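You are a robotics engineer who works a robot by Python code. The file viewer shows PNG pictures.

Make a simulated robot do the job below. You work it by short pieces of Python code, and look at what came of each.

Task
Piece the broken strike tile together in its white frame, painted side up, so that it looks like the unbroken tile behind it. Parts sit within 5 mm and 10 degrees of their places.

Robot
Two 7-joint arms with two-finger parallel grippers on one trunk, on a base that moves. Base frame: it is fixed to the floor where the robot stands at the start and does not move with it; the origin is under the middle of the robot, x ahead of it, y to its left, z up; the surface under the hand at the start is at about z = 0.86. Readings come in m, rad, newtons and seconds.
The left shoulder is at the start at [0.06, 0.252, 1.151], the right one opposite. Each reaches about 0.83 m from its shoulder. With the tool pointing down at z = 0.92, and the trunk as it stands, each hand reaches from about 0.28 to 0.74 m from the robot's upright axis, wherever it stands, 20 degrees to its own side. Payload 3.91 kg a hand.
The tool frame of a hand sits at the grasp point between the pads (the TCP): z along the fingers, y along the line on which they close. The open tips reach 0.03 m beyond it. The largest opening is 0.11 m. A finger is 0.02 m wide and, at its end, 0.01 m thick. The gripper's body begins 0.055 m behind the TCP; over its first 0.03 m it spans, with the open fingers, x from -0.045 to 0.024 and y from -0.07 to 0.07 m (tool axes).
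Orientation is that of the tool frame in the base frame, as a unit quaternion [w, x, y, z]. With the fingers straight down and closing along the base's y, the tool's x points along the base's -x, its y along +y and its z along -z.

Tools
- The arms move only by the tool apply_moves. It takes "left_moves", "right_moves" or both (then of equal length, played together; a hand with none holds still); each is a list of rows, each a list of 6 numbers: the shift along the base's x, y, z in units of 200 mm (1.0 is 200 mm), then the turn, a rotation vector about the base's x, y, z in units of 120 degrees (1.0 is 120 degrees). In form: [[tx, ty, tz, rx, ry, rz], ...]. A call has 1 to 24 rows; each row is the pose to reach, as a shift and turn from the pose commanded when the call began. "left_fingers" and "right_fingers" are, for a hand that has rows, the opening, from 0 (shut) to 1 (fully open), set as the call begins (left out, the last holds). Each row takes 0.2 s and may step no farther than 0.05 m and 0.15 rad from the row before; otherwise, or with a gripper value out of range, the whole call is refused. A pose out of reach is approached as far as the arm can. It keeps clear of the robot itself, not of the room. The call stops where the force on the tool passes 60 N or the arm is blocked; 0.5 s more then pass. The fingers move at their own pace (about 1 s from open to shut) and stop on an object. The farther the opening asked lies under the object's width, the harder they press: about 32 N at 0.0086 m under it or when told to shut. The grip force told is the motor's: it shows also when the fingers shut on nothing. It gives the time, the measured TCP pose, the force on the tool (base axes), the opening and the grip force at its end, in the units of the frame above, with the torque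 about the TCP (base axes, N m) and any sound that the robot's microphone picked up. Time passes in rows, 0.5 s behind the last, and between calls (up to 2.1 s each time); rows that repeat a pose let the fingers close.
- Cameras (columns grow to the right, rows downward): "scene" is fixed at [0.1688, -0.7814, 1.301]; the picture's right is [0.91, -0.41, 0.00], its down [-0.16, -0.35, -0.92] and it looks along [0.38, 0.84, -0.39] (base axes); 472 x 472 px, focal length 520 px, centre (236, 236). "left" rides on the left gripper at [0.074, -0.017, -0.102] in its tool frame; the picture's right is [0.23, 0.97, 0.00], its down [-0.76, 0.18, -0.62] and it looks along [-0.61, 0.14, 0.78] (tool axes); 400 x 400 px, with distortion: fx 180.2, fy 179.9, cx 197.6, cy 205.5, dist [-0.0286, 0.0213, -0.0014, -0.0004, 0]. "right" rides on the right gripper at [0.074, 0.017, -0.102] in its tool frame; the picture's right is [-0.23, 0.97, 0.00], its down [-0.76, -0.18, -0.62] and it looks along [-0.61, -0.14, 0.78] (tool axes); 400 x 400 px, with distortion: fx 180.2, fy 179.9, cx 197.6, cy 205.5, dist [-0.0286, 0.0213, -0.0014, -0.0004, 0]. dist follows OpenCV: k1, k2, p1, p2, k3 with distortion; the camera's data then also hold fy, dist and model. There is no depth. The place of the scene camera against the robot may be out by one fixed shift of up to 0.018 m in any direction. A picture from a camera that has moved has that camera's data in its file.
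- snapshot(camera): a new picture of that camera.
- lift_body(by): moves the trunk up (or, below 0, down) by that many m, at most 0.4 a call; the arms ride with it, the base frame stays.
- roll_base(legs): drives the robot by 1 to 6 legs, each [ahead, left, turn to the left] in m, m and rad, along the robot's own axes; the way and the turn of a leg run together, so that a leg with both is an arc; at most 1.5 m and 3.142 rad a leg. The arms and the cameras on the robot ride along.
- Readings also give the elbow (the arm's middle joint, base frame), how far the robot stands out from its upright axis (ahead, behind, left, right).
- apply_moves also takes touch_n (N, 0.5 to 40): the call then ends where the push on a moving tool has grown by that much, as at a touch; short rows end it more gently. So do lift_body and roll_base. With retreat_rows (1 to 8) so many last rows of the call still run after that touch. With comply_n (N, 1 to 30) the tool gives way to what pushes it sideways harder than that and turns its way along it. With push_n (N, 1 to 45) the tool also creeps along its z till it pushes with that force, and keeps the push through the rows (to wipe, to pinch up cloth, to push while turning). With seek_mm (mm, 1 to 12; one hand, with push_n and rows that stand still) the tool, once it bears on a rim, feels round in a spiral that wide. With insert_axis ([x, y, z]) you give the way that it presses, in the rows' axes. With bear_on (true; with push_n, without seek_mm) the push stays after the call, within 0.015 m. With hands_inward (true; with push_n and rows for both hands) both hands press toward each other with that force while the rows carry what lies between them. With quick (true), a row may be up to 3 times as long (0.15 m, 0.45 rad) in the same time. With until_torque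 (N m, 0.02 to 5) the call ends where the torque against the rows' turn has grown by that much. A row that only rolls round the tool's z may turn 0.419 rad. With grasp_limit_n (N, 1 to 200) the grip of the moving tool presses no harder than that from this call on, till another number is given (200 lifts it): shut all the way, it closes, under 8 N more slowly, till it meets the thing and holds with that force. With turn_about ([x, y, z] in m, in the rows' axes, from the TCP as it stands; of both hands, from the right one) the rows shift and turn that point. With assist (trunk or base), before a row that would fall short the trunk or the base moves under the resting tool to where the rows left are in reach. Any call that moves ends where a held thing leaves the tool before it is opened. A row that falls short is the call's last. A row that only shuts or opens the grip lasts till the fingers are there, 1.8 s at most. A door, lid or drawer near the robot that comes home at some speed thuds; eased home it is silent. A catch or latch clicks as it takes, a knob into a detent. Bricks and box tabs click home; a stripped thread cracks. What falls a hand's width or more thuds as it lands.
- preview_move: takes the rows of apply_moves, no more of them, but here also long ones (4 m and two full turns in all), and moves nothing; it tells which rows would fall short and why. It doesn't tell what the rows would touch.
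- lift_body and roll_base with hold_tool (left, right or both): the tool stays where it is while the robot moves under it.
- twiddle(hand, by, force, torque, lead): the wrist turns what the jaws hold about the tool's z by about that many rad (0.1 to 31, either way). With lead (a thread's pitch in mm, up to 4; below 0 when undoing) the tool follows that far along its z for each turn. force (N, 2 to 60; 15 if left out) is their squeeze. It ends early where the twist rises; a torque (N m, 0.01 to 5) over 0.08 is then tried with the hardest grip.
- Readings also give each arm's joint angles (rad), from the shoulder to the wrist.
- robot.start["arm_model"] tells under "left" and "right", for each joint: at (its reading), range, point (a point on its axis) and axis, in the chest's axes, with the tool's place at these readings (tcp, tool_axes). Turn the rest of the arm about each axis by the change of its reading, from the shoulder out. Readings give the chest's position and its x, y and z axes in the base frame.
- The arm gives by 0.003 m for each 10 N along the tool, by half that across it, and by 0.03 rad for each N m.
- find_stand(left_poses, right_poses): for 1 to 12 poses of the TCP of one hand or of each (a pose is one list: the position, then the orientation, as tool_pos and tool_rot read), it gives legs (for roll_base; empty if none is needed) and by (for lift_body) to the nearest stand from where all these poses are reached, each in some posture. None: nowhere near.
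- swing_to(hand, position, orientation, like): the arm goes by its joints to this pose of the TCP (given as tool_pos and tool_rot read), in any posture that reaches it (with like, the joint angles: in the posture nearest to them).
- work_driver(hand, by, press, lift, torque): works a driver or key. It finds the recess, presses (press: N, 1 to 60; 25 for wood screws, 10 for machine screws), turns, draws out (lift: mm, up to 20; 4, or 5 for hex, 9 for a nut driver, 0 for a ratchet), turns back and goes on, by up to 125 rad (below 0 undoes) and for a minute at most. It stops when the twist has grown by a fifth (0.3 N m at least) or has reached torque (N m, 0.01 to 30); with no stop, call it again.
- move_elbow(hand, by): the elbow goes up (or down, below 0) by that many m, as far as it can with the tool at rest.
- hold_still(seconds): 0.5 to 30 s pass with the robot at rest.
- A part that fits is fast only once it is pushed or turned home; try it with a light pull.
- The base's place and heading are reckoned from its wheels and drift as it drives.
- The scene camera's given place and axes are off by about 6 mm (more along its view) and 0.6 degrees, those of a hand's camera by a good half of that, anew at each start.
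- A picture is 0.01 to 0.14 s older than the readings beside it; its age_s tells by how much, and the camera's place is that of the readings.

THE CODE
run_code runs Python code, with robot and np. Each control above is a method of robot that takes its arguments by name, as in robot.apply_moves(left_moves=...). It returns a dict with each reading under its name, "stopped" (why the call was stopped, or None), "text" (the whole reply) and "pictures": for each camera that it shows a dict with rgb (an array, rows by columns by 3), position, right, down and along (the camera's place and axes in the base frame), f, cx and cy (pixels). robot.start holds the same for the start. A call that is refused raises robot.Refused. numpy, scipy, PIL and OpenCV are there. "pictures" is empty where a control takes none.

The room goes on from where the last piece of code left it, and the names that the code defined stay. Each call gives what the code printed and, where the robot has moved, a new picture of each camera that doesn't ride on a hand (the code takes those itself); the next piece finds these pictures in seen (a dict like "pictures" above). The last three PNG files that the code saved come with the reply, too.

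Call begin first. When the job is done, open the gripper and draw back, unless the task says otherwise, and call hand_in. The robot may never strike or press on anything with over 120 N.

Request:
begin()

```text
The code runs in /workdir/runs/start0.
t: 0.0
left_tool_pos: [0.3578, 0.0803, 1.1176]
left_tool_rot: [-0.001, 0.0, 1.0, 0.0]
left_ft_force: [-0.1, 0.1, -0.6]
left_moment: [0.02, -0.03, 0.0]
left_gripper_width: 0.1099
left_gripper_force: 0.1
left_joint angles: [2.175, 0.456, -1.223, 2.077, -1.229, 1.855, -1.442]
left_elbow: [0.3655, 0.3702, 1.212]
right_tool_pos: [0.2606, -0.1459, 1.1903]
right_tool_rot: [-0.001, 0.001, 1.0, 0.0]
right_ft_force: [0.5, 0.1, 0.2]
right_moment: [-0.01, -0.03, 0.02]
right_gripper_width: 0.1102
right_gripper_force: 0.0
right_joint angles: [2.224, 0.536, -0.867, 2.279, -0.845, 2.011, -1.161]
right_elbow: [0.3452, -0.4017, 1.2294]
trunk travel left (down, up): [-0.413, 0.101]
robot x, y, heading: [0.0012, 0.0009, 0.001]
stands out: [0.438, 0.285, 0.442, 0.479]
chest position: [0.0418, 0.0003, 1.1598]
chest axes: [[0.9031, 0.0, -0.4294], [0.0, 1.0, 0.0], [0.4294, 0.0, 0.9031]]
at 0 s; pictures: scene
```

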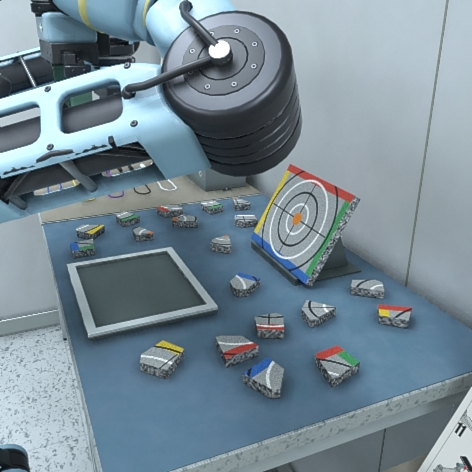

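```python
from PIL import Image
import cv2, time
print(robot.start.keys())
print(robot.start['arm_model'])
def save(p,name,s=2):
    im=Image.fromarray(p['rgb']); im=im.resize((im.width*s,im.height*s),Image.BICUBIC); im.save(name)
for c in ['left','right','scene']:
    r=robot.snapshot(camera=c)
    p=r['pictures'][c]
    print({k:v for k,v in p.items() if k!='rgb'})
    save(p,c+'.png')
print(r['text'])
```

```text
dict_keys(['stopped', 'text', 't', 'left_tool_pos', 'left_tool_rot', 'left_ft_force', 'left_moment', 'left_gripper_width', 'left_gripper_force', 'left_joint angles', 'left_elbow', 'right_tool_pos', 'right_tool_rot', 'right_ft_force', 'right_moment', 'right_gripper_width', 'right_gripper_force', 'right_joint angles', 'right_elbow', 'trunk travel left (down, up)', 'robot x, y, heading', 'stands out', 'chest position', 'chest axes', 'pictures', 'arm_model'])
{'left': {'at': [2.17503, 0.45501, -1.2233, 2.07729, -1.22889, 1.85494, -1.44182], 'range': [[-1.15192, 2.96706], [-0.40143, 2.56563], [-2.56563, 2.56563], [0.03491, 2.51327], [-2.86234, 2.86234], [-2.00713, 2.00713], [-3.00197, 3.00197]], 'point': [[0.02, 0.182, 0.0], [0.02, 0.252, 0.0], [0.0938, 0.2959, 0.051], [0.2704, 0.3729, 0.1853], [0.2693, 0.2786, 0.2261], [0.2211, 0.0798, 0.2685], [0.2447, 0.0797, 0.2188]], 'axis': [[0.0, -1.0, 0.0], [-0.5682, 0.0, 0.8229], [-0.7392, -0.4394, -0.5104], [0.6574, -0.306, -0.6886], [0.2305, 0.9517, -0.2028], [0.8963, -0.1265, 0.425], [-0.4283, 0.0017, 0.9037]], 'slides': [False, False, False, False, False, False, False], 'tcp': [0.3025, 0.0795, 0.0968], 'tool_axes': [[-0.9037, -0.0021, -0.4283], [-0.0012, 1.0, -0.0024], [0.4283, -0.0017, -0.9037]]}, 'right': {'at': [2.22303, 0.53634, -0.86673, 2.27992, -0.84474, 2.00992, -1.15995], 'range': [[-1.15192, 2.96706], [-0.40143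, 2.56563], [-2.56563, 2.56563], [0.03491, 2.51327], [-2.86234, 2.86234], [-2.00713, 2.00713], [-3.00197, 3.00197]], 'point': [[0.02, -0.182, 0.0], [0.02, -0.252, 0.0], [0.0882, -0.303, 0.0521], [0.2449, -0.4024, 0.1962], [0.2088, -0.3196, 0.2453], [0.1027, -0.1463, 0.2934], [0.1262, -0.1462, 0.2437]], 'axis': [[0.0, -1.0, 0.0], [0.6069, 0.0, -0.7948], [0.6832, -0.5109, 0.5217], [-0.7255, -0.5565, 0.405], [-0.5081, 0.8299, 0.2302], [-0.8288, -0.3985, -0.3929], [0.4281, 0.0005, -0.9037]], 'slides': [False, False, False, False, False, False, False], 'tcp': [0.184, -0.1462, 0.1217], 'tool_axes': [[-0.9037, 0.001, -0.4281], [0.0007, 1.0, 0.0009], [0.4281, 0.0005, -0.9037]]}}
{'position': array([0.2831, 0.0644, 1.2198]), 'right': array([-2.31e-01,  9.73e-01,  3.00e-04]), 'down': array([0.7609, 0.1805, 0.6233]), 'along': array([ 0.6064,  0.1442, -0.782 ]), 'f': 180.2, 'cx': 197.6, 'cy': 205.5, 'fy': 179.9, 'dist': array([-0.0286,  0.0213, -0.0014, -0.0004,  0.    ]), 'model': 'radial', 'age_s': 0.048}
{'position': array([ 0.1874, -0.1287,  1.2921]), 'right': array([ 0.2286,  0.9735, -0.0011]), 'down': array([ 0.7621, -0.1782,  0.6225]), 'along': array([ 0.6058, -0.1431, -0.7827]), 'f': 180.2, 'cx': 197.6, 'cy': 205.5, 'fy': 179.9, 'dist': array([-0.0286,  0.0213, -0.0014, -0.0004,  0.    ]), 'model': 'radial', 'age_s': 0.027}
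{'position': array([ 0.1688, -0.7814,  1.301 ]), 'right': array([ 0.9103, -0.414 ,  0.    ]), 'down': array([-0.1597, -0.3512, -0.9226]), 'along': array([ 0.3819,  0.8398, -0.3858]), 'f': 519.5, 'cx': 236.0, 'cy': 236.0, 'age_s': 0.098}
taken
at 0 s; pictures: left.png, right.png, scene.png
```

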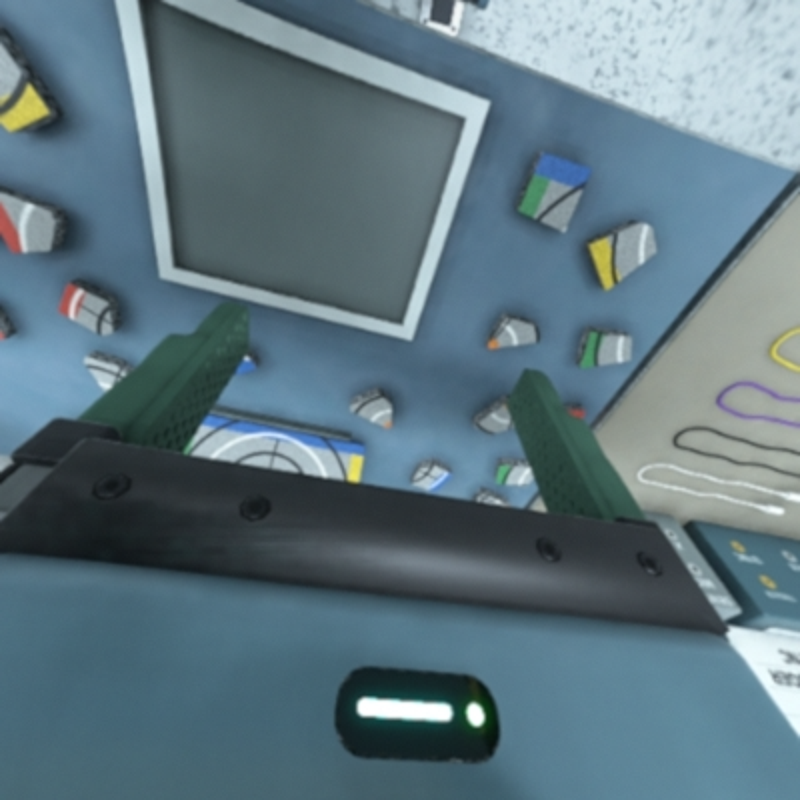

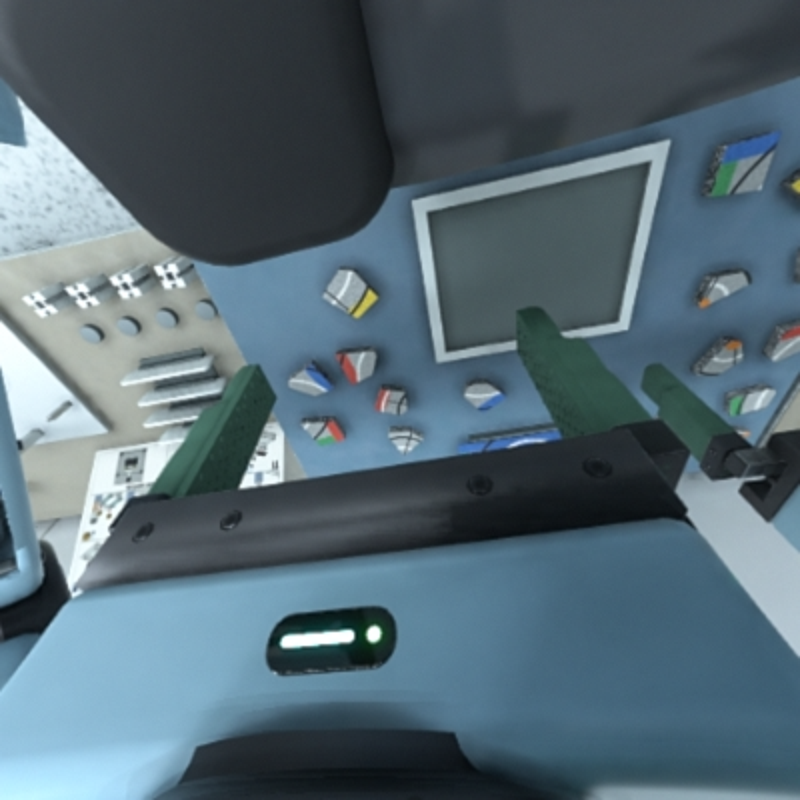

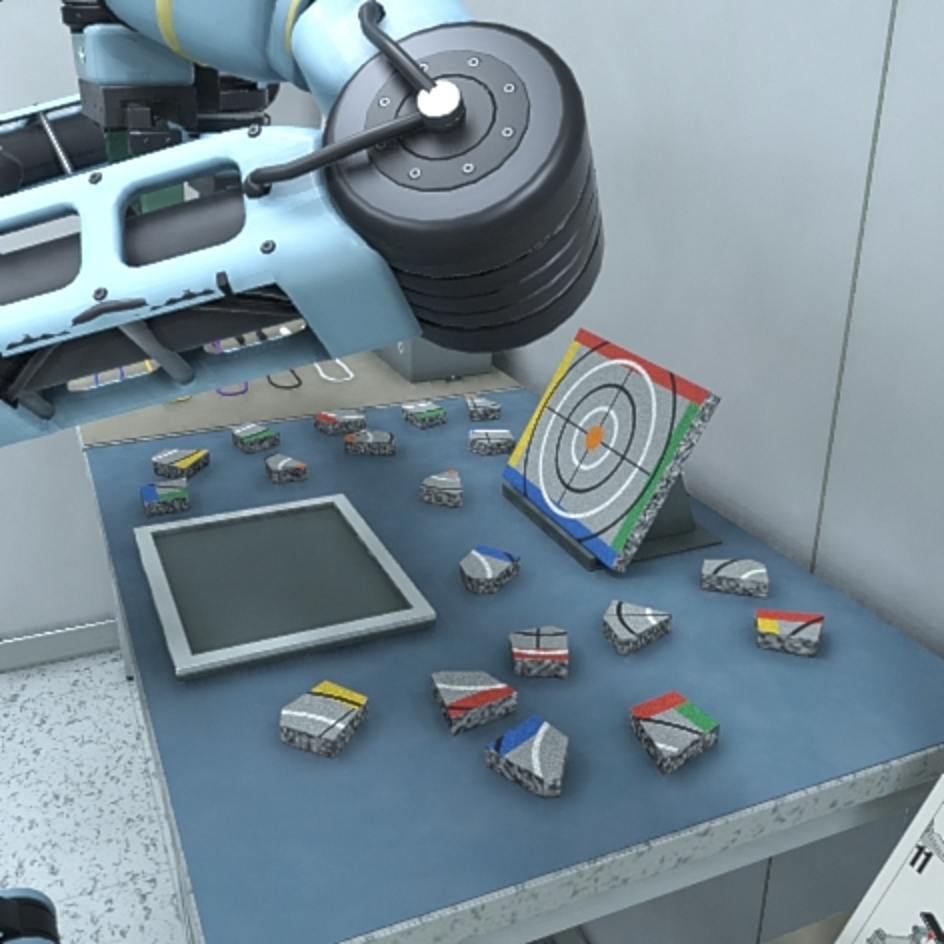

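```python
lib = r'''
import numpy as np, cv2, time, pickle, os
from PIL import Image, ImageDraw
from scipy.spatial.transform import Rotation as Rot
def q2R(q): return Rot.from_quat([q[1],q[2],q[3],q[0]]).as_matrix()
def R2q(R):
    q=Rot.from_matrix(R).as_quat(); return [float(q[3]),float(q[0]),float(q[1]),float(q[2])]
def camR(p):
    R=np.stack([p['right'],p['down'],p['along']],1).astype(float)
    u,s,vt=np.linalg.svd(R); return u@vt
def proj(p,X):
    X=np.asarray(X,float)
    Y=(X-p['position'])@camR(p)
    z=np.maximum(Y[...,2],1e-4)
    x=Y[...,0]/z; y=Y[...,1]/z
    if 'dist' in p:
        k1,k2,p1,p2,k3=p['dist']; r2=np.minimum(x*x+y*y,9)
        d=1+k1*r2+k2*r2*r2+k3*r2**3
        x,y=x*d+2*p1*x*y+p2*(r2+2*x*x), y*d+p1*(r2+2*y*y)+2*p2*x*y
    return np.stack([p['f']*x+p['cx'],p.get('fy',p['f'])*y+p['cy']],-1)
def ray(p,uv):
    uv=np.asarray(uv,float)
    xd=(uv[...,0]-p['cx'])/p['f']; yd=(uv[...,1]-p['cy'])/p.get('fy',p['f'])
    x,y=xd.copy(),yd.copy()
    if 'dist' in p:
        k1,k2,p1,p2,k3=p['dist']
        for i in range(12):
            r2=x*x+y*y; d=1+k1*r2+k2*r2*r2+k3*r2**3
            x,y=(xd-2*p1*x*y-p2*(r2+2*x*x))/d,(yd-p1*(r2+2*y*y)-2*p2*x*y)/d
    return np.stack([x,y,np.ones_like(x)],-1)@camR(p).T
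def back(p,uv,z):
    d=ray(p,uv); t=(z-p['position'][2])/d[...,2]
    return p['position']+d*t[...,None]
def ortho(p,z,x0,x1,y0,y1,res=0.001,interp=cv2.INTER_CUBIC):
    # picture up = +x, picture right = -y
    xs=x1-(np.arange(int(round((x1-x0)/res)))+0.5)*res; ys=y1-(np.arange(int(round((y1-y0)/res)))+0.5)*res
    X,Y=np.meshgrid(xs,ys,indexing='ij')
    uv=proj(p,np.stack([X,Y,np.full_like(X,z)],-1)).astype(np.float32)
    return cv2.remap(p['rgb'],uv[...,0],uv[...,1],interp)
def grid(im,x0,x1,y0,y1,res,step=0.05):
    im=im.copy()
    for x in np.arange(np.ceil(x0/step)*step,x1,step):
        r=int((x1-x)/res); cv2.line(im,(0,r),(12,r),(255,255,0),1); cv2.putText(im,'%.2f'%x,(14,r+4),0,0.4,(255,255,0),1)
    for y in np.arange(np.ceil(y0/step)*step,y1,step):
        c=int((y1-y)/res); cv2.line(im,(c,0),(c,12),(255,255,0),1); cv2.putText(im,'%.2f'%y,(c-16,24),0,0.4,(255,255,0),1)
    return im
def save(p,name,s=2):
    a=p['rgb'] if isinstance(p,dict) else p
    im=Image.fromarray(np.ascontiguousarray(a).astype(np.uint8))
    if s!=1: im=im.resize((int(im.width*s),int(im.height*s)),Image.BICUBIC)
    im.save(name)
'''
open('lib.py','w').write(lib); exec(lib)
P={c:robot.snapshot(camera=c)['pictures'][c] for c in ['left','right','scene']}
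B=(0.2,0.85,-0.5,0.5)
for c in P:
    save(grid(ortho(P[c],0.875,*B),*B,0.001),'o_'+c+'.png',1)
r=robot.snapshot(camera='left'); print(r.keys())
```

```text
dict_keys(['stopped', 'text', 'taken', 'pictures'])
at 0 s; pictures: o_left.png, o_right.png, o_scene.png
```

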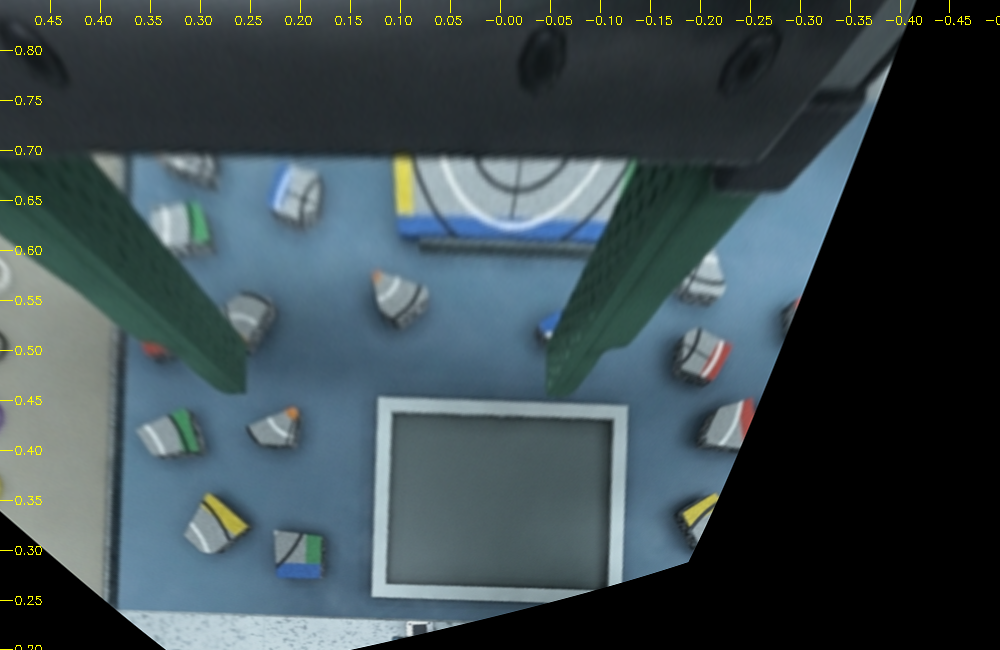

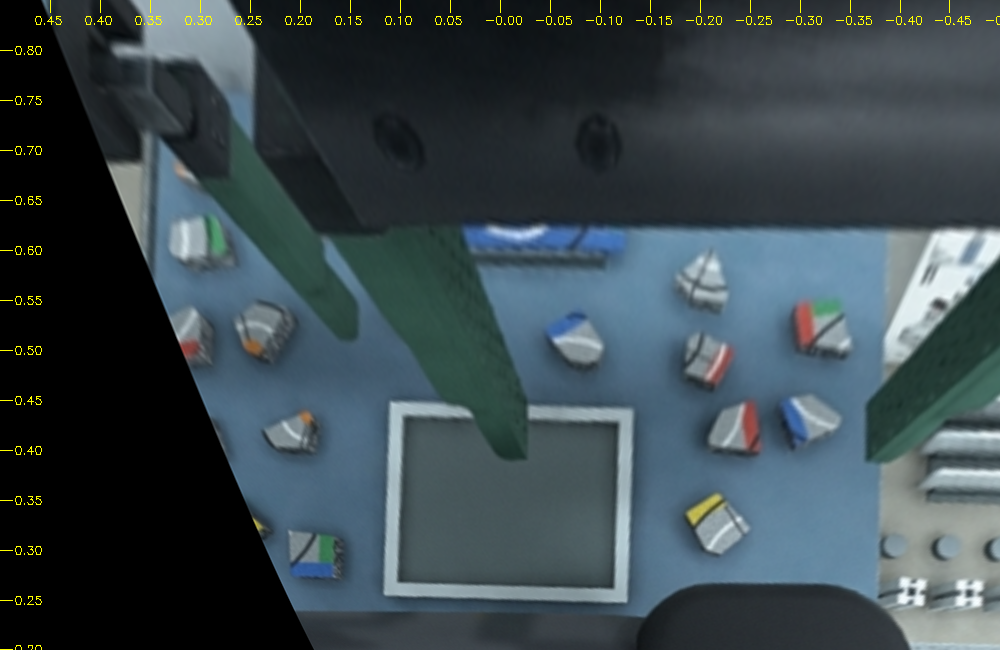

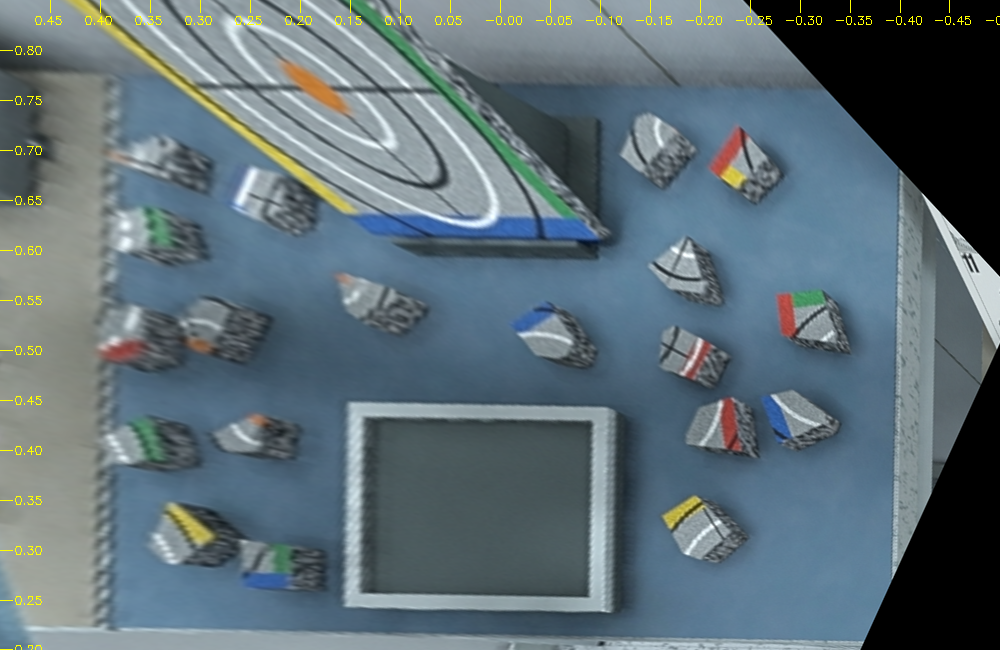

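```python
lib2 = r'''
R0=np.array([[-1,0,0],[0,1,0],[0,0,-1.]])
def Rz(a): return Rot.from_euler('z',a,degrees=True).as_matrix()
def Rdown(yaw): return Rz(yaw)@R0
ST={}
def upd(r):
    for k,v in r.items():
        if k not in('pictures',): ST[k]=v
    return r
def pose(h): return np.array(ST[h+'_tool_pos'],float), q2R(ST[h+'_tool_rot'])
def yaw_of(R):
    M=R@R0.T; return np.degrees(np.arctan2(M[1,0]-M[0,1],M[0,0]+M[1,1]))
def mkrows(h,pos,R,step=0.04,astep=0.13,rv=None):
    p0,Rc=pose(h)
    d=np.zeros(3) if pos is None else np.array(pos,float)-p0
    if rv is None: rv=np.zeros(3) if R is None else Rot.from_matrix(R@Rc.T).as_rotvec()
    n=max(1,int(np.ceil(max(np.linalg.norm(d)/step,np.linalg.norm(rv)/astep))))
    return [list(map(float,np.r_[d*(i/n)/0.2,rv*(i/n)/np.radians(120)])) for i in range(1,n+1)]
def move(h,pos=None,R=None,f=None,step=0.04,astep=0.13,hold=0,verbose=False,**kw):
    for it in range(6):
        rows=mkrows(h,pos,R,step,astep)
        last=len(rows)+hold<=24
        rows=(rows+[rows[-1]]*hold) if last else rows[:min(len(rows)-1,22)]
        a={h+'_moves':rows}
        if f is not None: a[h+'_fingers']=float(f)
        r=upd(robot.apply_moves(**a,**kw))
        if verbose: print(r['text'])
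        if r['stopped']: print('STOPPED',r['stopped']); break
        if last: break
    if pos is not None and not r['stopped']:
        e=np.linalg.norm(pose(h)[0]-pos)
        if e>0.004: print('SHORT',h,np.round(pose(h)[0]-pos,4)); 
    return r
SH=[]
def snap(h,tag=''):
    p=robot.snapshot(camera=h)['pictures'][h]
    p=dict(p); p['cam']=h; p['tag']=tag; p['id']=len(SH)
    if h!='scene':
        p['tp'],p['tR']=pose(h); p['w']=ST[h+'_gripper_width']; p['q']=ST[h+'_joint angles']
    p['base']=ST['robot x, y, heading']; p['chest']=ST['chest position']
    SH.append(p); return p
def info(h):
    p,R=pose(h); print(h,np.round(p,4),'yaw %.2f'%yaw_of(R),'tilt %.2f'%np.degrees(np.arccos(min(1,-R[2,2]))),'w',ST[h+'_gripper_width'],'F',ST[h+'_ft_force'],'q',ST[h+'_joint angles'],'elb',ST[h+'_elbow'],'chest',ST['chest position'],'t',ST['t'])
'''
open('lib2.py','w').write(lib2); exec(lib2)
upd(robot.start)
t0=time.time()
r=move('left',[0.42,0.25,1.05],Rdown(0),verbose=True)
print(time.time()-t0, r['pictures'].keys())
r=move('right',[0.42,-0.25,1.05],Rdown(0))
print(time.time()-t0)
info('left');info('right')
for h in ['left','right']:
    p=snap(h); save(p,h+'.png')
```

```text
t: 1.5
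left_tool_pos: [0.4204, 0.2502, 1.0496]
left_tool_rot: [-0.001, 0.0, 1.0, -0.001]
left_ft_force: [0.1, -1.1, 0.2]
left_moment: [-0.03, -0.01, 0.0]
left_gripper_width: 0.1099
left_gripper_force: 0.0
left_joint angles: [2.119, 0.981, -1.379, 2.101, -1.381, 1.773, -1.995]
left_elbow: [0.2699, 0.5126, 1.1708]
right_tool_pos: [0.2607, -0.1458, 1.19]
right_tool_rot: [-0.001, 0.0, 1.0, 0.001]
right_ft_force: [0.9, -0.8, -1.4]
right_moment: [0.02, 0.02, 0.05]
right_gripper_width: 0.1102
right_gripper_force: 0.1
right_joint angles: [2.241, 0.532, -0.859, 2.271, -0.833, 2.014, -1.157]
right_elbow: [0.3491, -0.4019, 1.2278]
left joints allow a turn about the tool's z of: [1.047, -5.061]
trunk travel left (down, up): [-0.413, 0.101]
robot x, y, heading: [0.0012, 0.0009, 0.001]
stands out: [0.469, 0.287, 0.581, 0.477]
chest position: [0.0425, 0.0005, 1.154]
chest axes: [[0.8994, -0.0001, -0.4372], [0.0, 1.0, -0.0001], [0.4372, 0.0001, 0.8994]]
1.4117727279663086 dict_keys([])
2.933737277984619
left [0.4201 0.2497 1.0495] yaw 0.00 tilt 0.00 w 0.1099 F [0.6, 0.3, -0.8] q [2.143, 0.979, -1.391, 2.101, -1.372, 1.773, -1.99] elb [0.2699, 0.5126, 1.1708] chest [0.0433, -0.0009, 1.1518] t 3.3
right [ 0.4189 -0.25    1.0502] yaw 0.00 tilt 0.11 w 0.1102 F [0.0, 0.6, 0.4] q [2.162, 0.979, -1.414, 2.101, -1.365, 1.763, -1.993] elb [0.2693, -0.5107, 1.1768] chest [0.0433, -0.0009, 1.1518] t 3.3
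at 3 s; pictures: scene, left.png, right.png
```

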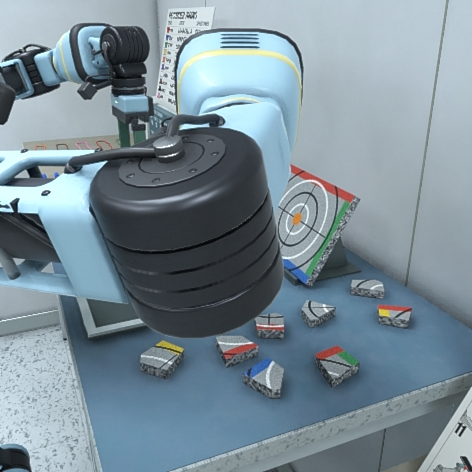

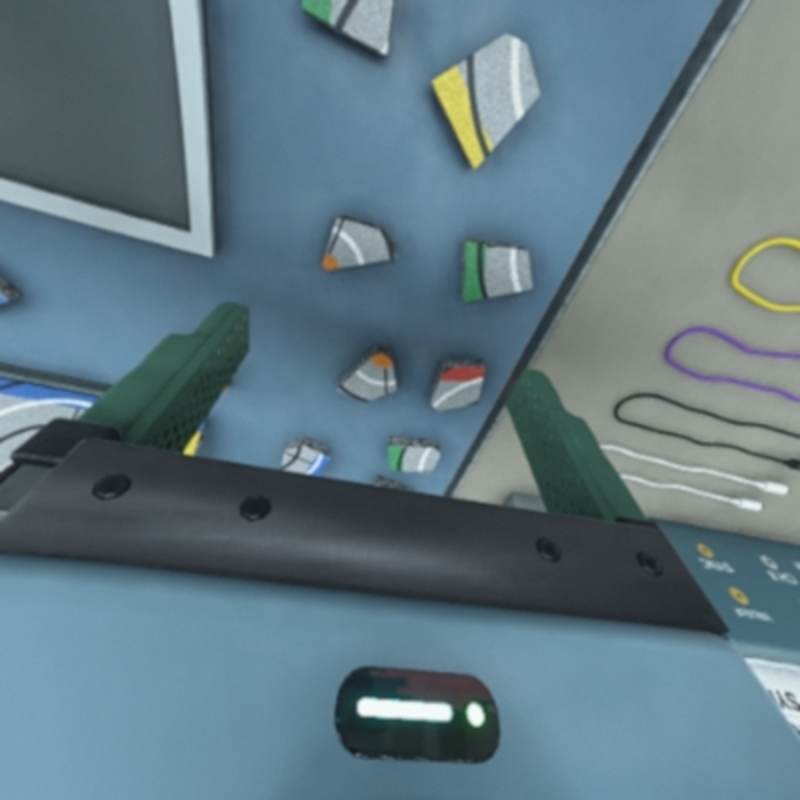

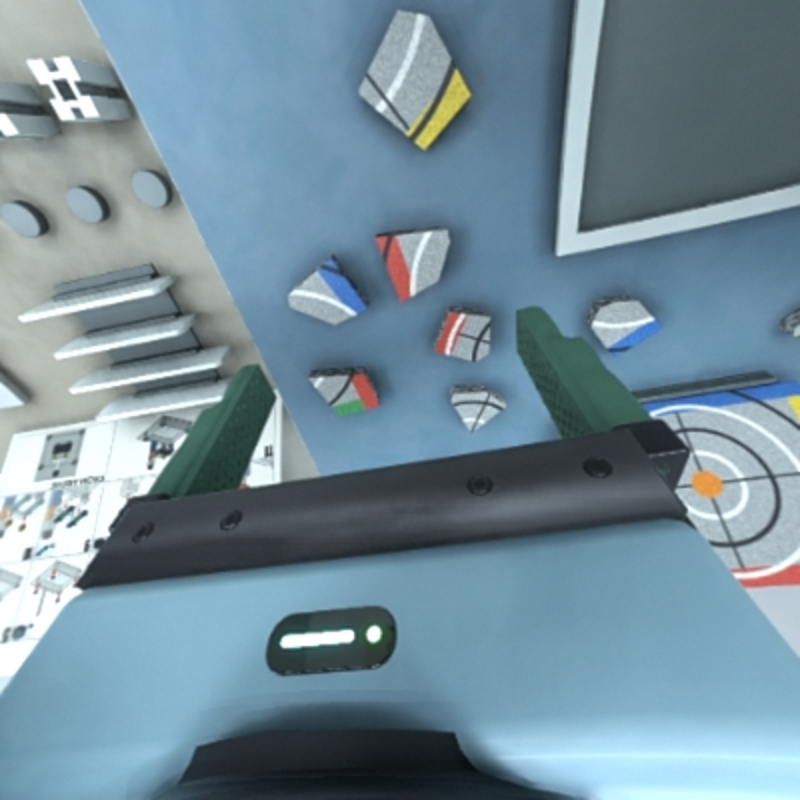

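```python
t0=time.time()
for h,s in [('left',1),('right',-1)]:
    for (x,y,z) in [(0.34,0.25,1.0),(0.42,0.28,1.0),(0.50,0.24,1.0),(0.58,0.28,1.0),(0.66,0.26,1.03)]:
        move(h,[x,s*y,z],Rdown(0),hold=1); info(h); snap(h,'survey')
    move(h,[0.45,s*0.27,1.05],Rdown(0))
print(time.time()-t0)
def sheet(ps,name,nc=3,s=1):
    ims=[p['rgb'] if isinstance(p,dict) else p for p in ps]
    while len(ims)%nc: ims.append(np.zeros_like(ims[0]))
    save(np.vstack([np.hstack(ims[i:i+nc]) for i in range(0,len(ims),nc)]),name,s)
sheet(SH[2:7],'a.png');sheet(SH[7:12],'b.png')
```

```text
left [0.3384 0.2498 0.9995] yaw 0.23 tilt 0.11 w 0.1099 F [0.5, 1.1, -0.2] q [2.044, 1.115, -1.401, 2.428, -1.428, 1.684, -1.815] elb [0.2339, 0.5382, 1.1488] chest [0.0433, -0.0011, 1.1518] t 4.3
left [0.4203 0.2791 1.0005] yaw 0.00 tilt 0.23 w 0.1099 F [0.0, 0.5, 0.3] q [2.032, 1.077, -1.421, 2.131, -1.485, 1.7, -2.08] elb [0.2453, 0.5307, 1.1501] chest [0.0442, 0.0, 1.1516] t 5.6
left [0.4992 0.2414 1.0004] yaw -0.46 tilt 0.26 w 0.1099 F [-0.7, 0.5, 0.0] q [2.046, 0.838, -1.452, 1.826, -1.532, 1.695, -2.157] elb [0.3082, 0.4787, 1.1507] chest [0.0441, 0.0003, 1.1512] t 6.7
left [0.5808 0.2792 0.9995] yaw 0.11 tilt 0.11 w 0.1099 F [0.1, -0.2, 0.3] q [2.044, 0.737, -1.452, 1.44, -1.578, 1.7, -2.436] elb [0.3281, 0.4562, 1.1504] chest [0.0441, 0.0001, 1.1512] t 7.9
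left [0.6593 0.2612 1.0305] yaw 0.11 tilt 0.11 w 0.1099 F [-0.2, 0.8, 0.2] q [2.108, 0.442, -1.456, 0.899, -1.607, 1.731, -2.683] elb [0.3761, 0.3672, 1.1691] chest [0.0442, 0.0005, 1.1512] t 9.0
right [ 0.3385 -0.2492  1.    ] yaw -0.11 tilt 0.11 w 0.1102 F [1.0, -0.2, 0.4] q [2.056, 1.117, -1.422, 2.424, -1.428, 1.676, -1.824] elb [0.2341, -0.5386, 1.1532] chest [0.0437, 0.0008, 1.1531] t 11.9
right [ 0.4219 -0.2816  1.0001] yaw 0.11 tilt 0.16 w 0.1102 F [0.1, -0.5, -0.4] q [2.082, 1.082, -1.464, 2.133, -1.473, 1.684, -2.086] elb [0.2428, -0.533, 1.1534] chest [0.0452, 0.0009, 1.1489] t 13.1
right [ 0.4994 -0.2393  0.9993] yaw 0.00 tilt 0.16 w 0.1102 F [0.3, 0.2, -0.3] q [2.066, 0.834, -1.463, 1.827, -1.517, 1.693, -2.145] elb [0.3083, -0.4776, 1.1502] chest [0.0451, 0.0005, 1.149] t 14.3
right [ 0.5801 -0.2793  1.0019] yaw -0.11 tilt 0.11 w 0.1102 F [0.7, -0.2, 0.0] q [2.096, 0.744, -1.499, 1.445, -1.539, 1.688, -2.436] elb [0.3271, -0.4557, 1.1567] chest [0.0445, -0.0003, 1.1469] t 15.5
right [ 0.6597 -0.2617  1.03  ] yaw -0.11 tilt 0.11 w 0.1102 F [-0.3, -0.1, 0.1] q [2.143, 0.447, -1.497, 0.901, -1.567, 1.724, -2.684] elb [0.376, -0.3702, 1.1728] chest [0.0445, -0.0008, 1.1469] t 16.7
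22.05560803413391
at 18 s; pictures: scene, a.png, b.png
```

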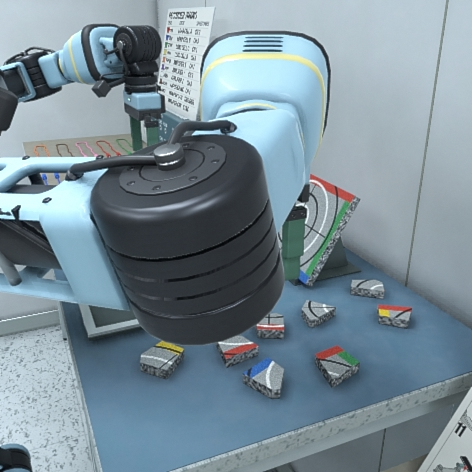

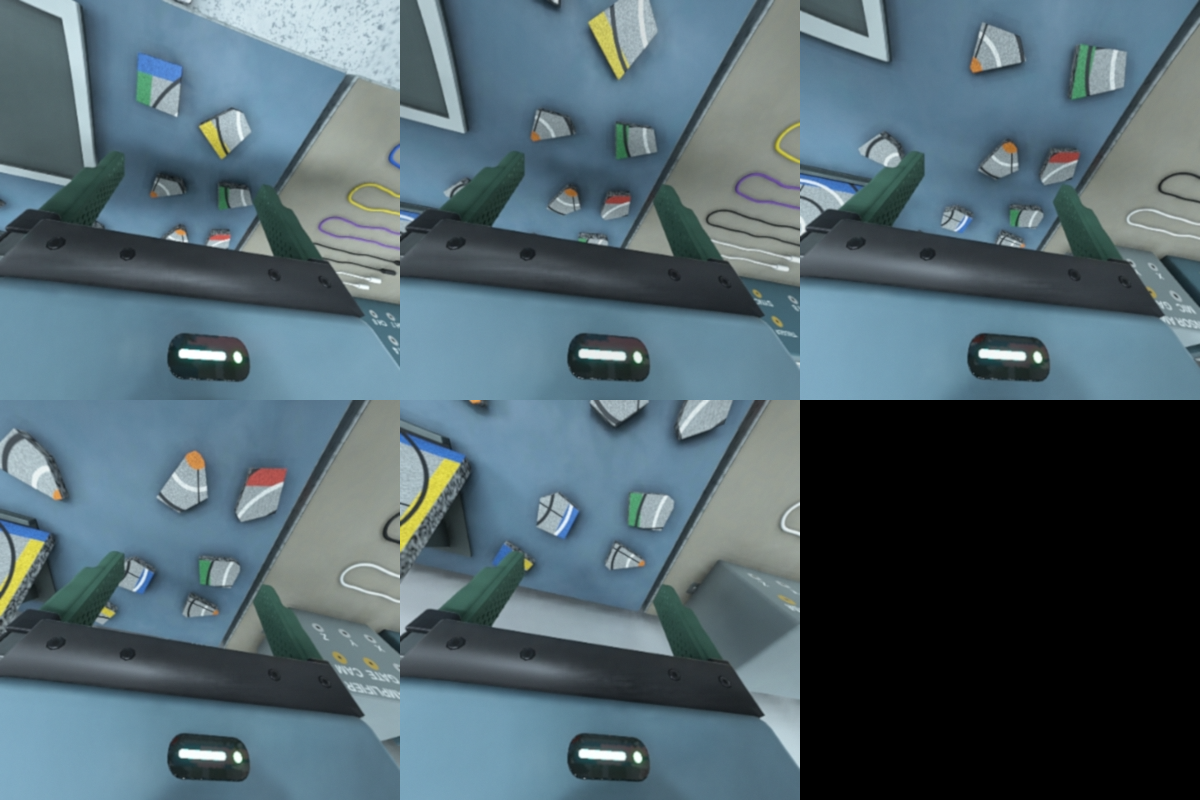

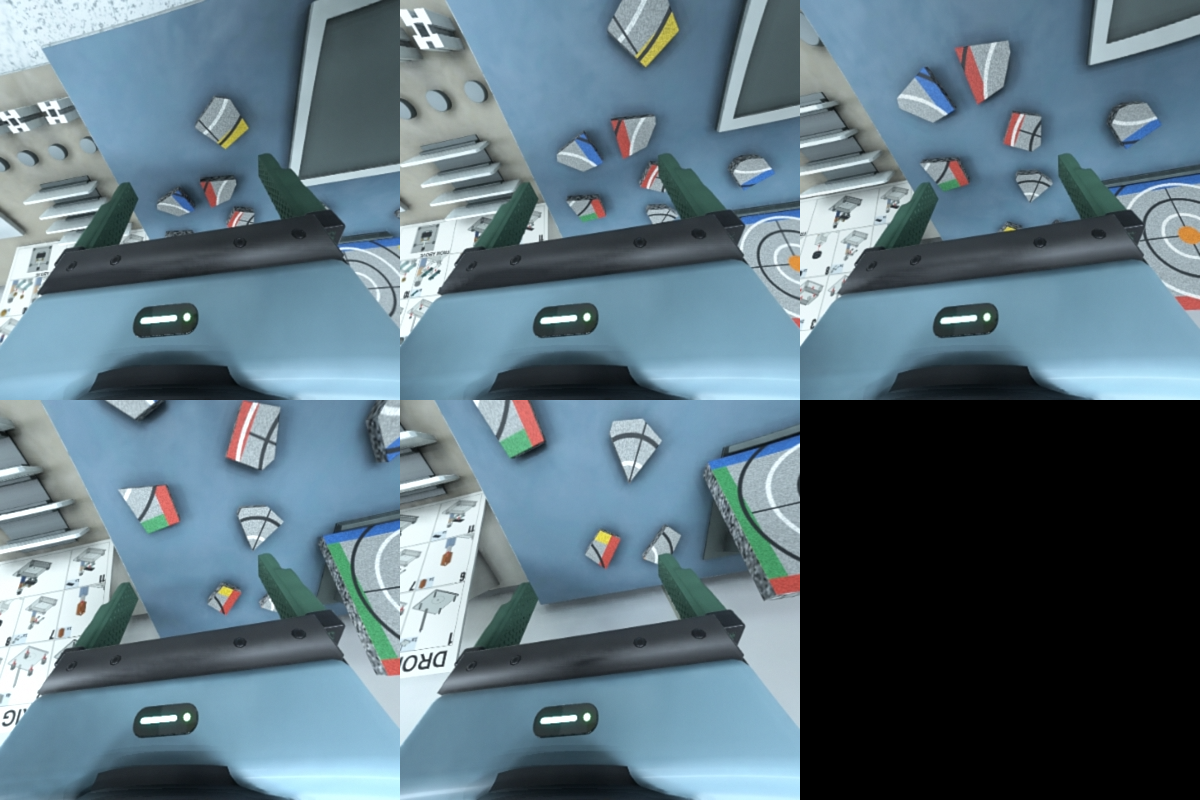

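```python
def gray(a): return cv2.cvtColor(a,cv2.COLOR_RGB2GRAY).astype(np.float32)
def ncc(a,b):
    a=a-a.mean();b=b-b.mean(); return (a*b).sum()/np.sqrt((a*a).sum()*(b*b).sum())
for (i,j,c) in [(2,3,(0.42,0.32)),(3,4,(0.42,0.32)),(3,4,(0.42,0.22)),(4,5,(0.52,0.245)),(7,8,(0.325,-0.215)),(8,9,(0.425,-0.235)),(9,10,(0.525,-0.315))]:
    out=[]
    for z in [0.88]:
        Bx=(c[0]-0.02,c[0]+0.02,c[1]-0.02,c[1]+0.02)
        a=gray(ortho(SH[i],z,*Bx,0.0005))
        Bx=(c[0]-0.035,c[0]+0.035,c[1]-0.035,c[1]+0.035)
        b=gray(ortho(SH[j],z,*Bx,0.0005))
        m=cv2.matchTemplate(b,a,cv2.TM_CCOEFF_NORMED); _,mx,_,l=cv2.minMaxLoc(m)
        dx=-(l[1]-30)*0.0005; dy=-(l[0]-30)*0.0005
        # triangulate
        A=np.array([c[0],c[1],z]); Bp=A+[dx,dy,0]
        M=np.zeros((3,3));v=np.zeros(3)
        for o,pt in [(SH[i]['position'],A),(SH[j]['position'],Bp)]:
            d=pt-o; d/=np.linalg.norm(d); Pm=np.eye(3)-np.outer(d,d); M+=Pm; v+=Pm@o
        print(i,j,round(mx,2),dx,dy,np.linalg.solve(M,v).round(4))
B=(0.22,0.78,0.05,0.40)
sheet([grid(ortho(SH[i],0.885,*B,0.001),*B,0.001) for i in range(2,7)],'a.png',nc=3)
B=(0.22,0.78,-0.38,-0.03)
sheet([grid(ortho(SH[i],0.885,*B,0.001),*B,0.001) for i in range(7,12)],'b.png',nc=3)
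```

```text
2 3 0.9 -0.001 0.0025 [0.4192 0.321  0.8807]
3 4 0.96 0.001 -0.002 [0.4212 0.3206 0.8754]
3 4 0.97 0.001 -0.0015 [0.4211 0.2188 0.876 ]
4 5 0.98 0.0015 0.0025 [0.5222 0.2463 0.874 ]
7 8 0.55 0.0095 -0.005 [ 0.333  -0.2132  0.8489]
8 9 0.97 0.005 0.0015 [ 0.43   -0.2337  0.8665]
9 10 0.97 0.003 -0.0015 [ 0.5288 -0.3186  0.8714]
at 18 s; pictures: a.png, b.png
```

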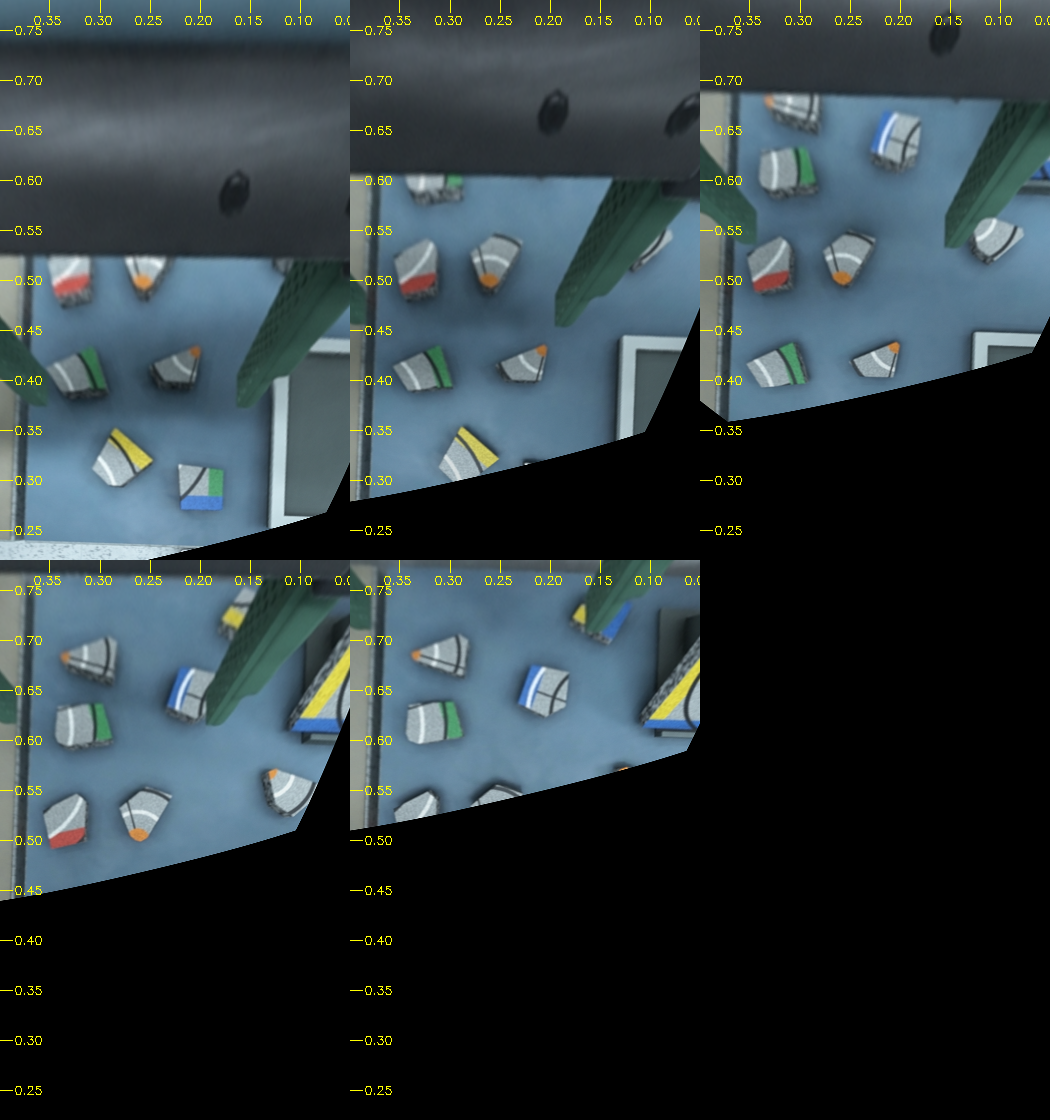

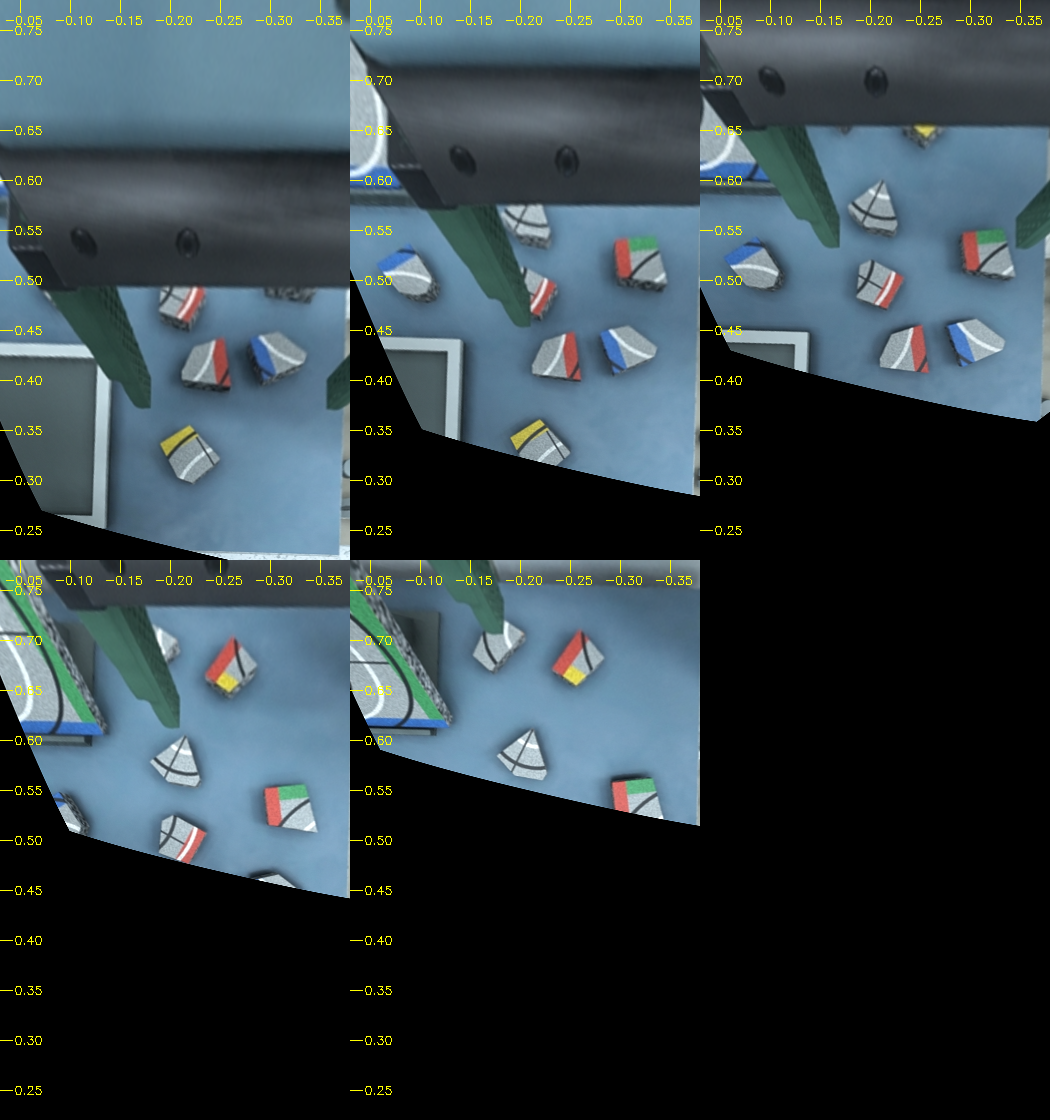

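```python
def goto(h,pos,yaw,**kw):
    # go by yaw in unwrapped steps
    y0=YAW[h]; n=int(np.ceil(abs(yaw-y0)/150-1e-9)); p0=pose(h)[0]
    for i in range(1,max(n,1)+1):
        a=i/max(n,1)
        r=move(h,p0+(np.array(pos)-p0)*a,Rdown(y0+(yaw-y0)*a),**kw)
        if r['stopped']: break
    ym=yaw_of(pose(h)[1]); YAW[h]=yaw+((ym-yaw+180)%360-180)
    if abs(YAW[h]-yaw)>2: print('YAW SHORT',h,YAW[h],yaw)
    return r
YAW={'left':0,'right':0}
t0=time.time()
for h,s in [('left',1),('right',-1)]:
    for (x,y,z,yw) in [(0.47,0.25,0.97,-35),(0.52,0.27,0.96,0),(0.46,0.30,0.96,45),(0.52,0.32,1.0,90),(0.42,0.33,0.96,90),(0.42,0.30,1.0,135),(0.44,0.27,0.96,180),(0.34,0.27,1.0,180),(0.42,0.22,0.97,225)]:
        goto(h,[x,s*y,z],s*yw,hold=2); info(h); snap(h,'cal')
    goto(h,[0.45,s*0.27,1.02],0)
print(time.time()-t0)
sheet(SH[12:21],'a.png');sheet(SH[21:30],'b.png')
```

```text
left [0.4702 0.2516 0.9676] yaw -35.17 tilt 0.26 w 0.1099 F [0.0, 0.5, 0.4] q [1.99, 0.918, -1.454, 1.953, -1.564, 1.66, -2.721] elb [0.2891, 0.4999, 1.1297] chest [0.0454, -0.0004, 1.1479] t 19.8
left [0.5213 0.2709 0.9629] yaw 0.11 tilt 0.16 w 0.1099 F [-0.3, 0.0, -0.5] q [1.969, 0.862, -1.443, 1.742, -1.6, 1.658, -2.264] elb [0.3044, 0.4867, 1.1267] chest [0.0454, -0.0004, 1.1479] t 21.3
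left [0.4595 0.2989 0.9588] yaw 45.03 tilt 0.00 w 0.1099 F [0.0, 0.5, -0.5] q [1.932, 1.054, -1.426, 1.993, -1.593, 1.644, -1.422] elb [0.25, 0.5272, 1.125] chest [0.0443, -0.0001, 1.1504] t 23.4
left [0.5198 0.3207 0.9993] yaw 89.76 tilt 0.34 w 0.1099 F [0.1, 0.7, -0.2] q [2.044, 0.958, -1.422, 1.716, -1.545, 1.726, -0.813] elb [0.2818, 0.5078, 1.144] chest [0.046, 0.0002, 1.1463] t 25.3
left [0.4176 0.3295 0.9608] yaw 90.32 tilt 0.49 w 0.1099 F [0.5, 0.1, 0.2] q [1.937, 1.215, -1.431, 2.131, -1.576, 1.628, -0.651] elb [0.2045, 0.5521, 1.1334] chest [0.045, 0.0004, 1.151] t 26.7
left [0.423  0.2997 1.0005] yaw 134.97 tilt 0.11 w 0.1099 F [-0.8, -0.7, -0.7] q [2.042, 1.124, -1.412, 2.117, -1.48, 1.71, 0.215] elb [0.236, 0.5381, 1.1457] chest [0.0455, -0.0005, 1.1481] t 28.4
left [0.4383 0.2687 0.9587] yaw 179.89 tilt 0.36 w 0.1099 F [0.3, 0.3, 0.3] q [1.963, 1.025, -1.463, 2.075, -1.574, 1.63, 1.045] elb [0.2574, 0.5221, 1.1323] chest [0.0455, 0.0001, 1.1494] t 30.3
left [0.3397 0.2709 1.0004] yaw 180.00 tilt 0.36 w 0.1099 F [0.0, -0.2, -0.8] q [2.018, 1.19, -1.363, 2.424, -1.431, 1.698, 1.243] elb [0.2088, 0.5486, 1.1467] chest [0.0453, 0.0001, 1.1494] t 31.7
left [0.4204 0.2206 0.9711] yaw -134.97 tilt 0.26 w 0.1099 F [0.1, 0.4, -0.9] q [2.002, 0.915, -1.47, 2.136, -1.541, 1.649, 2.011] elb [0.2894, 0.4981, 1.1353] chest [0.0451, -0.0004, 1.1494] t 33.7
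right [ 0.4702 -0.2496  0.9704] yaw 35.38 tilt 0.41 w 0.1102 F [-0.4, 0.0, 0.1] q [1.997, 0.922, -1.464, 1.96, -1.562, 1.644, -2.723] elb [0.2897, -0.501, 1.1342] chest [0.0456, -0.0019, 1.1483] t 42.5
right [ 0.519  -0.2701  0.9586] yaw -0.23 tilt 0.11 w 0.1102 F [-0.7, -0.6, 0.2] q [2.005, 0.867, -1.494, 1.744, -1.578, 1.628, -2.262] elb [0.3026, -0.4883, 1.1338] chest [0.0464, -0.0007, 1.1465] t 44.1
right [ 0.4614 -0.3013  0.9601] yaw -44.82 tilt 0.47 w 0.1102 F [-0.3, 0.0, 0.4] q [2.002, 1.058, -1.489, 1.977, -1.559, 1.625, -1.44] elb [0.252, -0.5278, 1.1344] chest [0.0466, -0.0007, 1.1467] t 46.1
right [ 0.5204 -0.3183  1.0013] yaw -90.16 tilt 0.36 w 0.1102 F [0.8, 1.2, 0.0] q [2.047, 0.951, -1.45, 1.712, -1.545, 1.707, -0.806] elb [0.2788, -0.5043, 1.1483] chest [0.0452, -0.0008, 1.152] t 48.0
right [ 0.4191 -0.3299  0.9593] yaw -90.00 tilt 0.26 w 0.1102 F [0.1, -0.1, 0.9] q [1.941, 1.216, -1.445, 2.124, -1.578, 1.618, -0.665] elb [0.2078, -0.5529, 1.1335] chest [0.0453, -0.0008, 1.152] t 49.6
right [ 0.4198 -0.3002  1.0003] yaw -134.72 tilt 0.32 w 0.1102 F [0.8, -0.1, 0.4] q [2.033, 1.133, -1.419, 2.126, -1.485, 1.698, 0.209] elb [0.2303, -0.5423, 1.1466] chest [0.0453, -0.0009, 1.1517] t 51.5
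right [ 0.4397 -0.2716  0.9593] yaw 179.54 tilt 0.36 w 0.1102 F [-0.5, -0.1, 0.7] q [1.963, 1.021, -1.48, 2.065, -1.576, 1.621, 1.047] elb [0.2634, -0.5207, 1.1351] chest [0.0438, 0.0004, 1.1526] t 53.4
right [ 0.3412 -0.2696  0.9999] yaw -179.66 tilt 0.34 w 0.1102 F [0.7, 0.0, -0.3] q [2.112, 1.18, -1.44, 2.419, -1.405, 1.686, 1.246] elb [0.2187, -0.5479, 1.1514] chest [0.046, 0.0007, 1.1461] t 54.6
right [ 0.4198 -0.219   0.9704] yaw 135.08 tilt 0.16 w 0.1102 F [-0.4, -0.4, 0.0] q [2.056, 0.92, -1.518, 2.149, -1.524, 1.62, 2.016] elb [0.2895, -0.5011, 1.1421] chest [0.0457, 0.0001, 1.1462] t 56.6
65.82523894309998
at 64 s; pictures: scene, a.png, b.png
```

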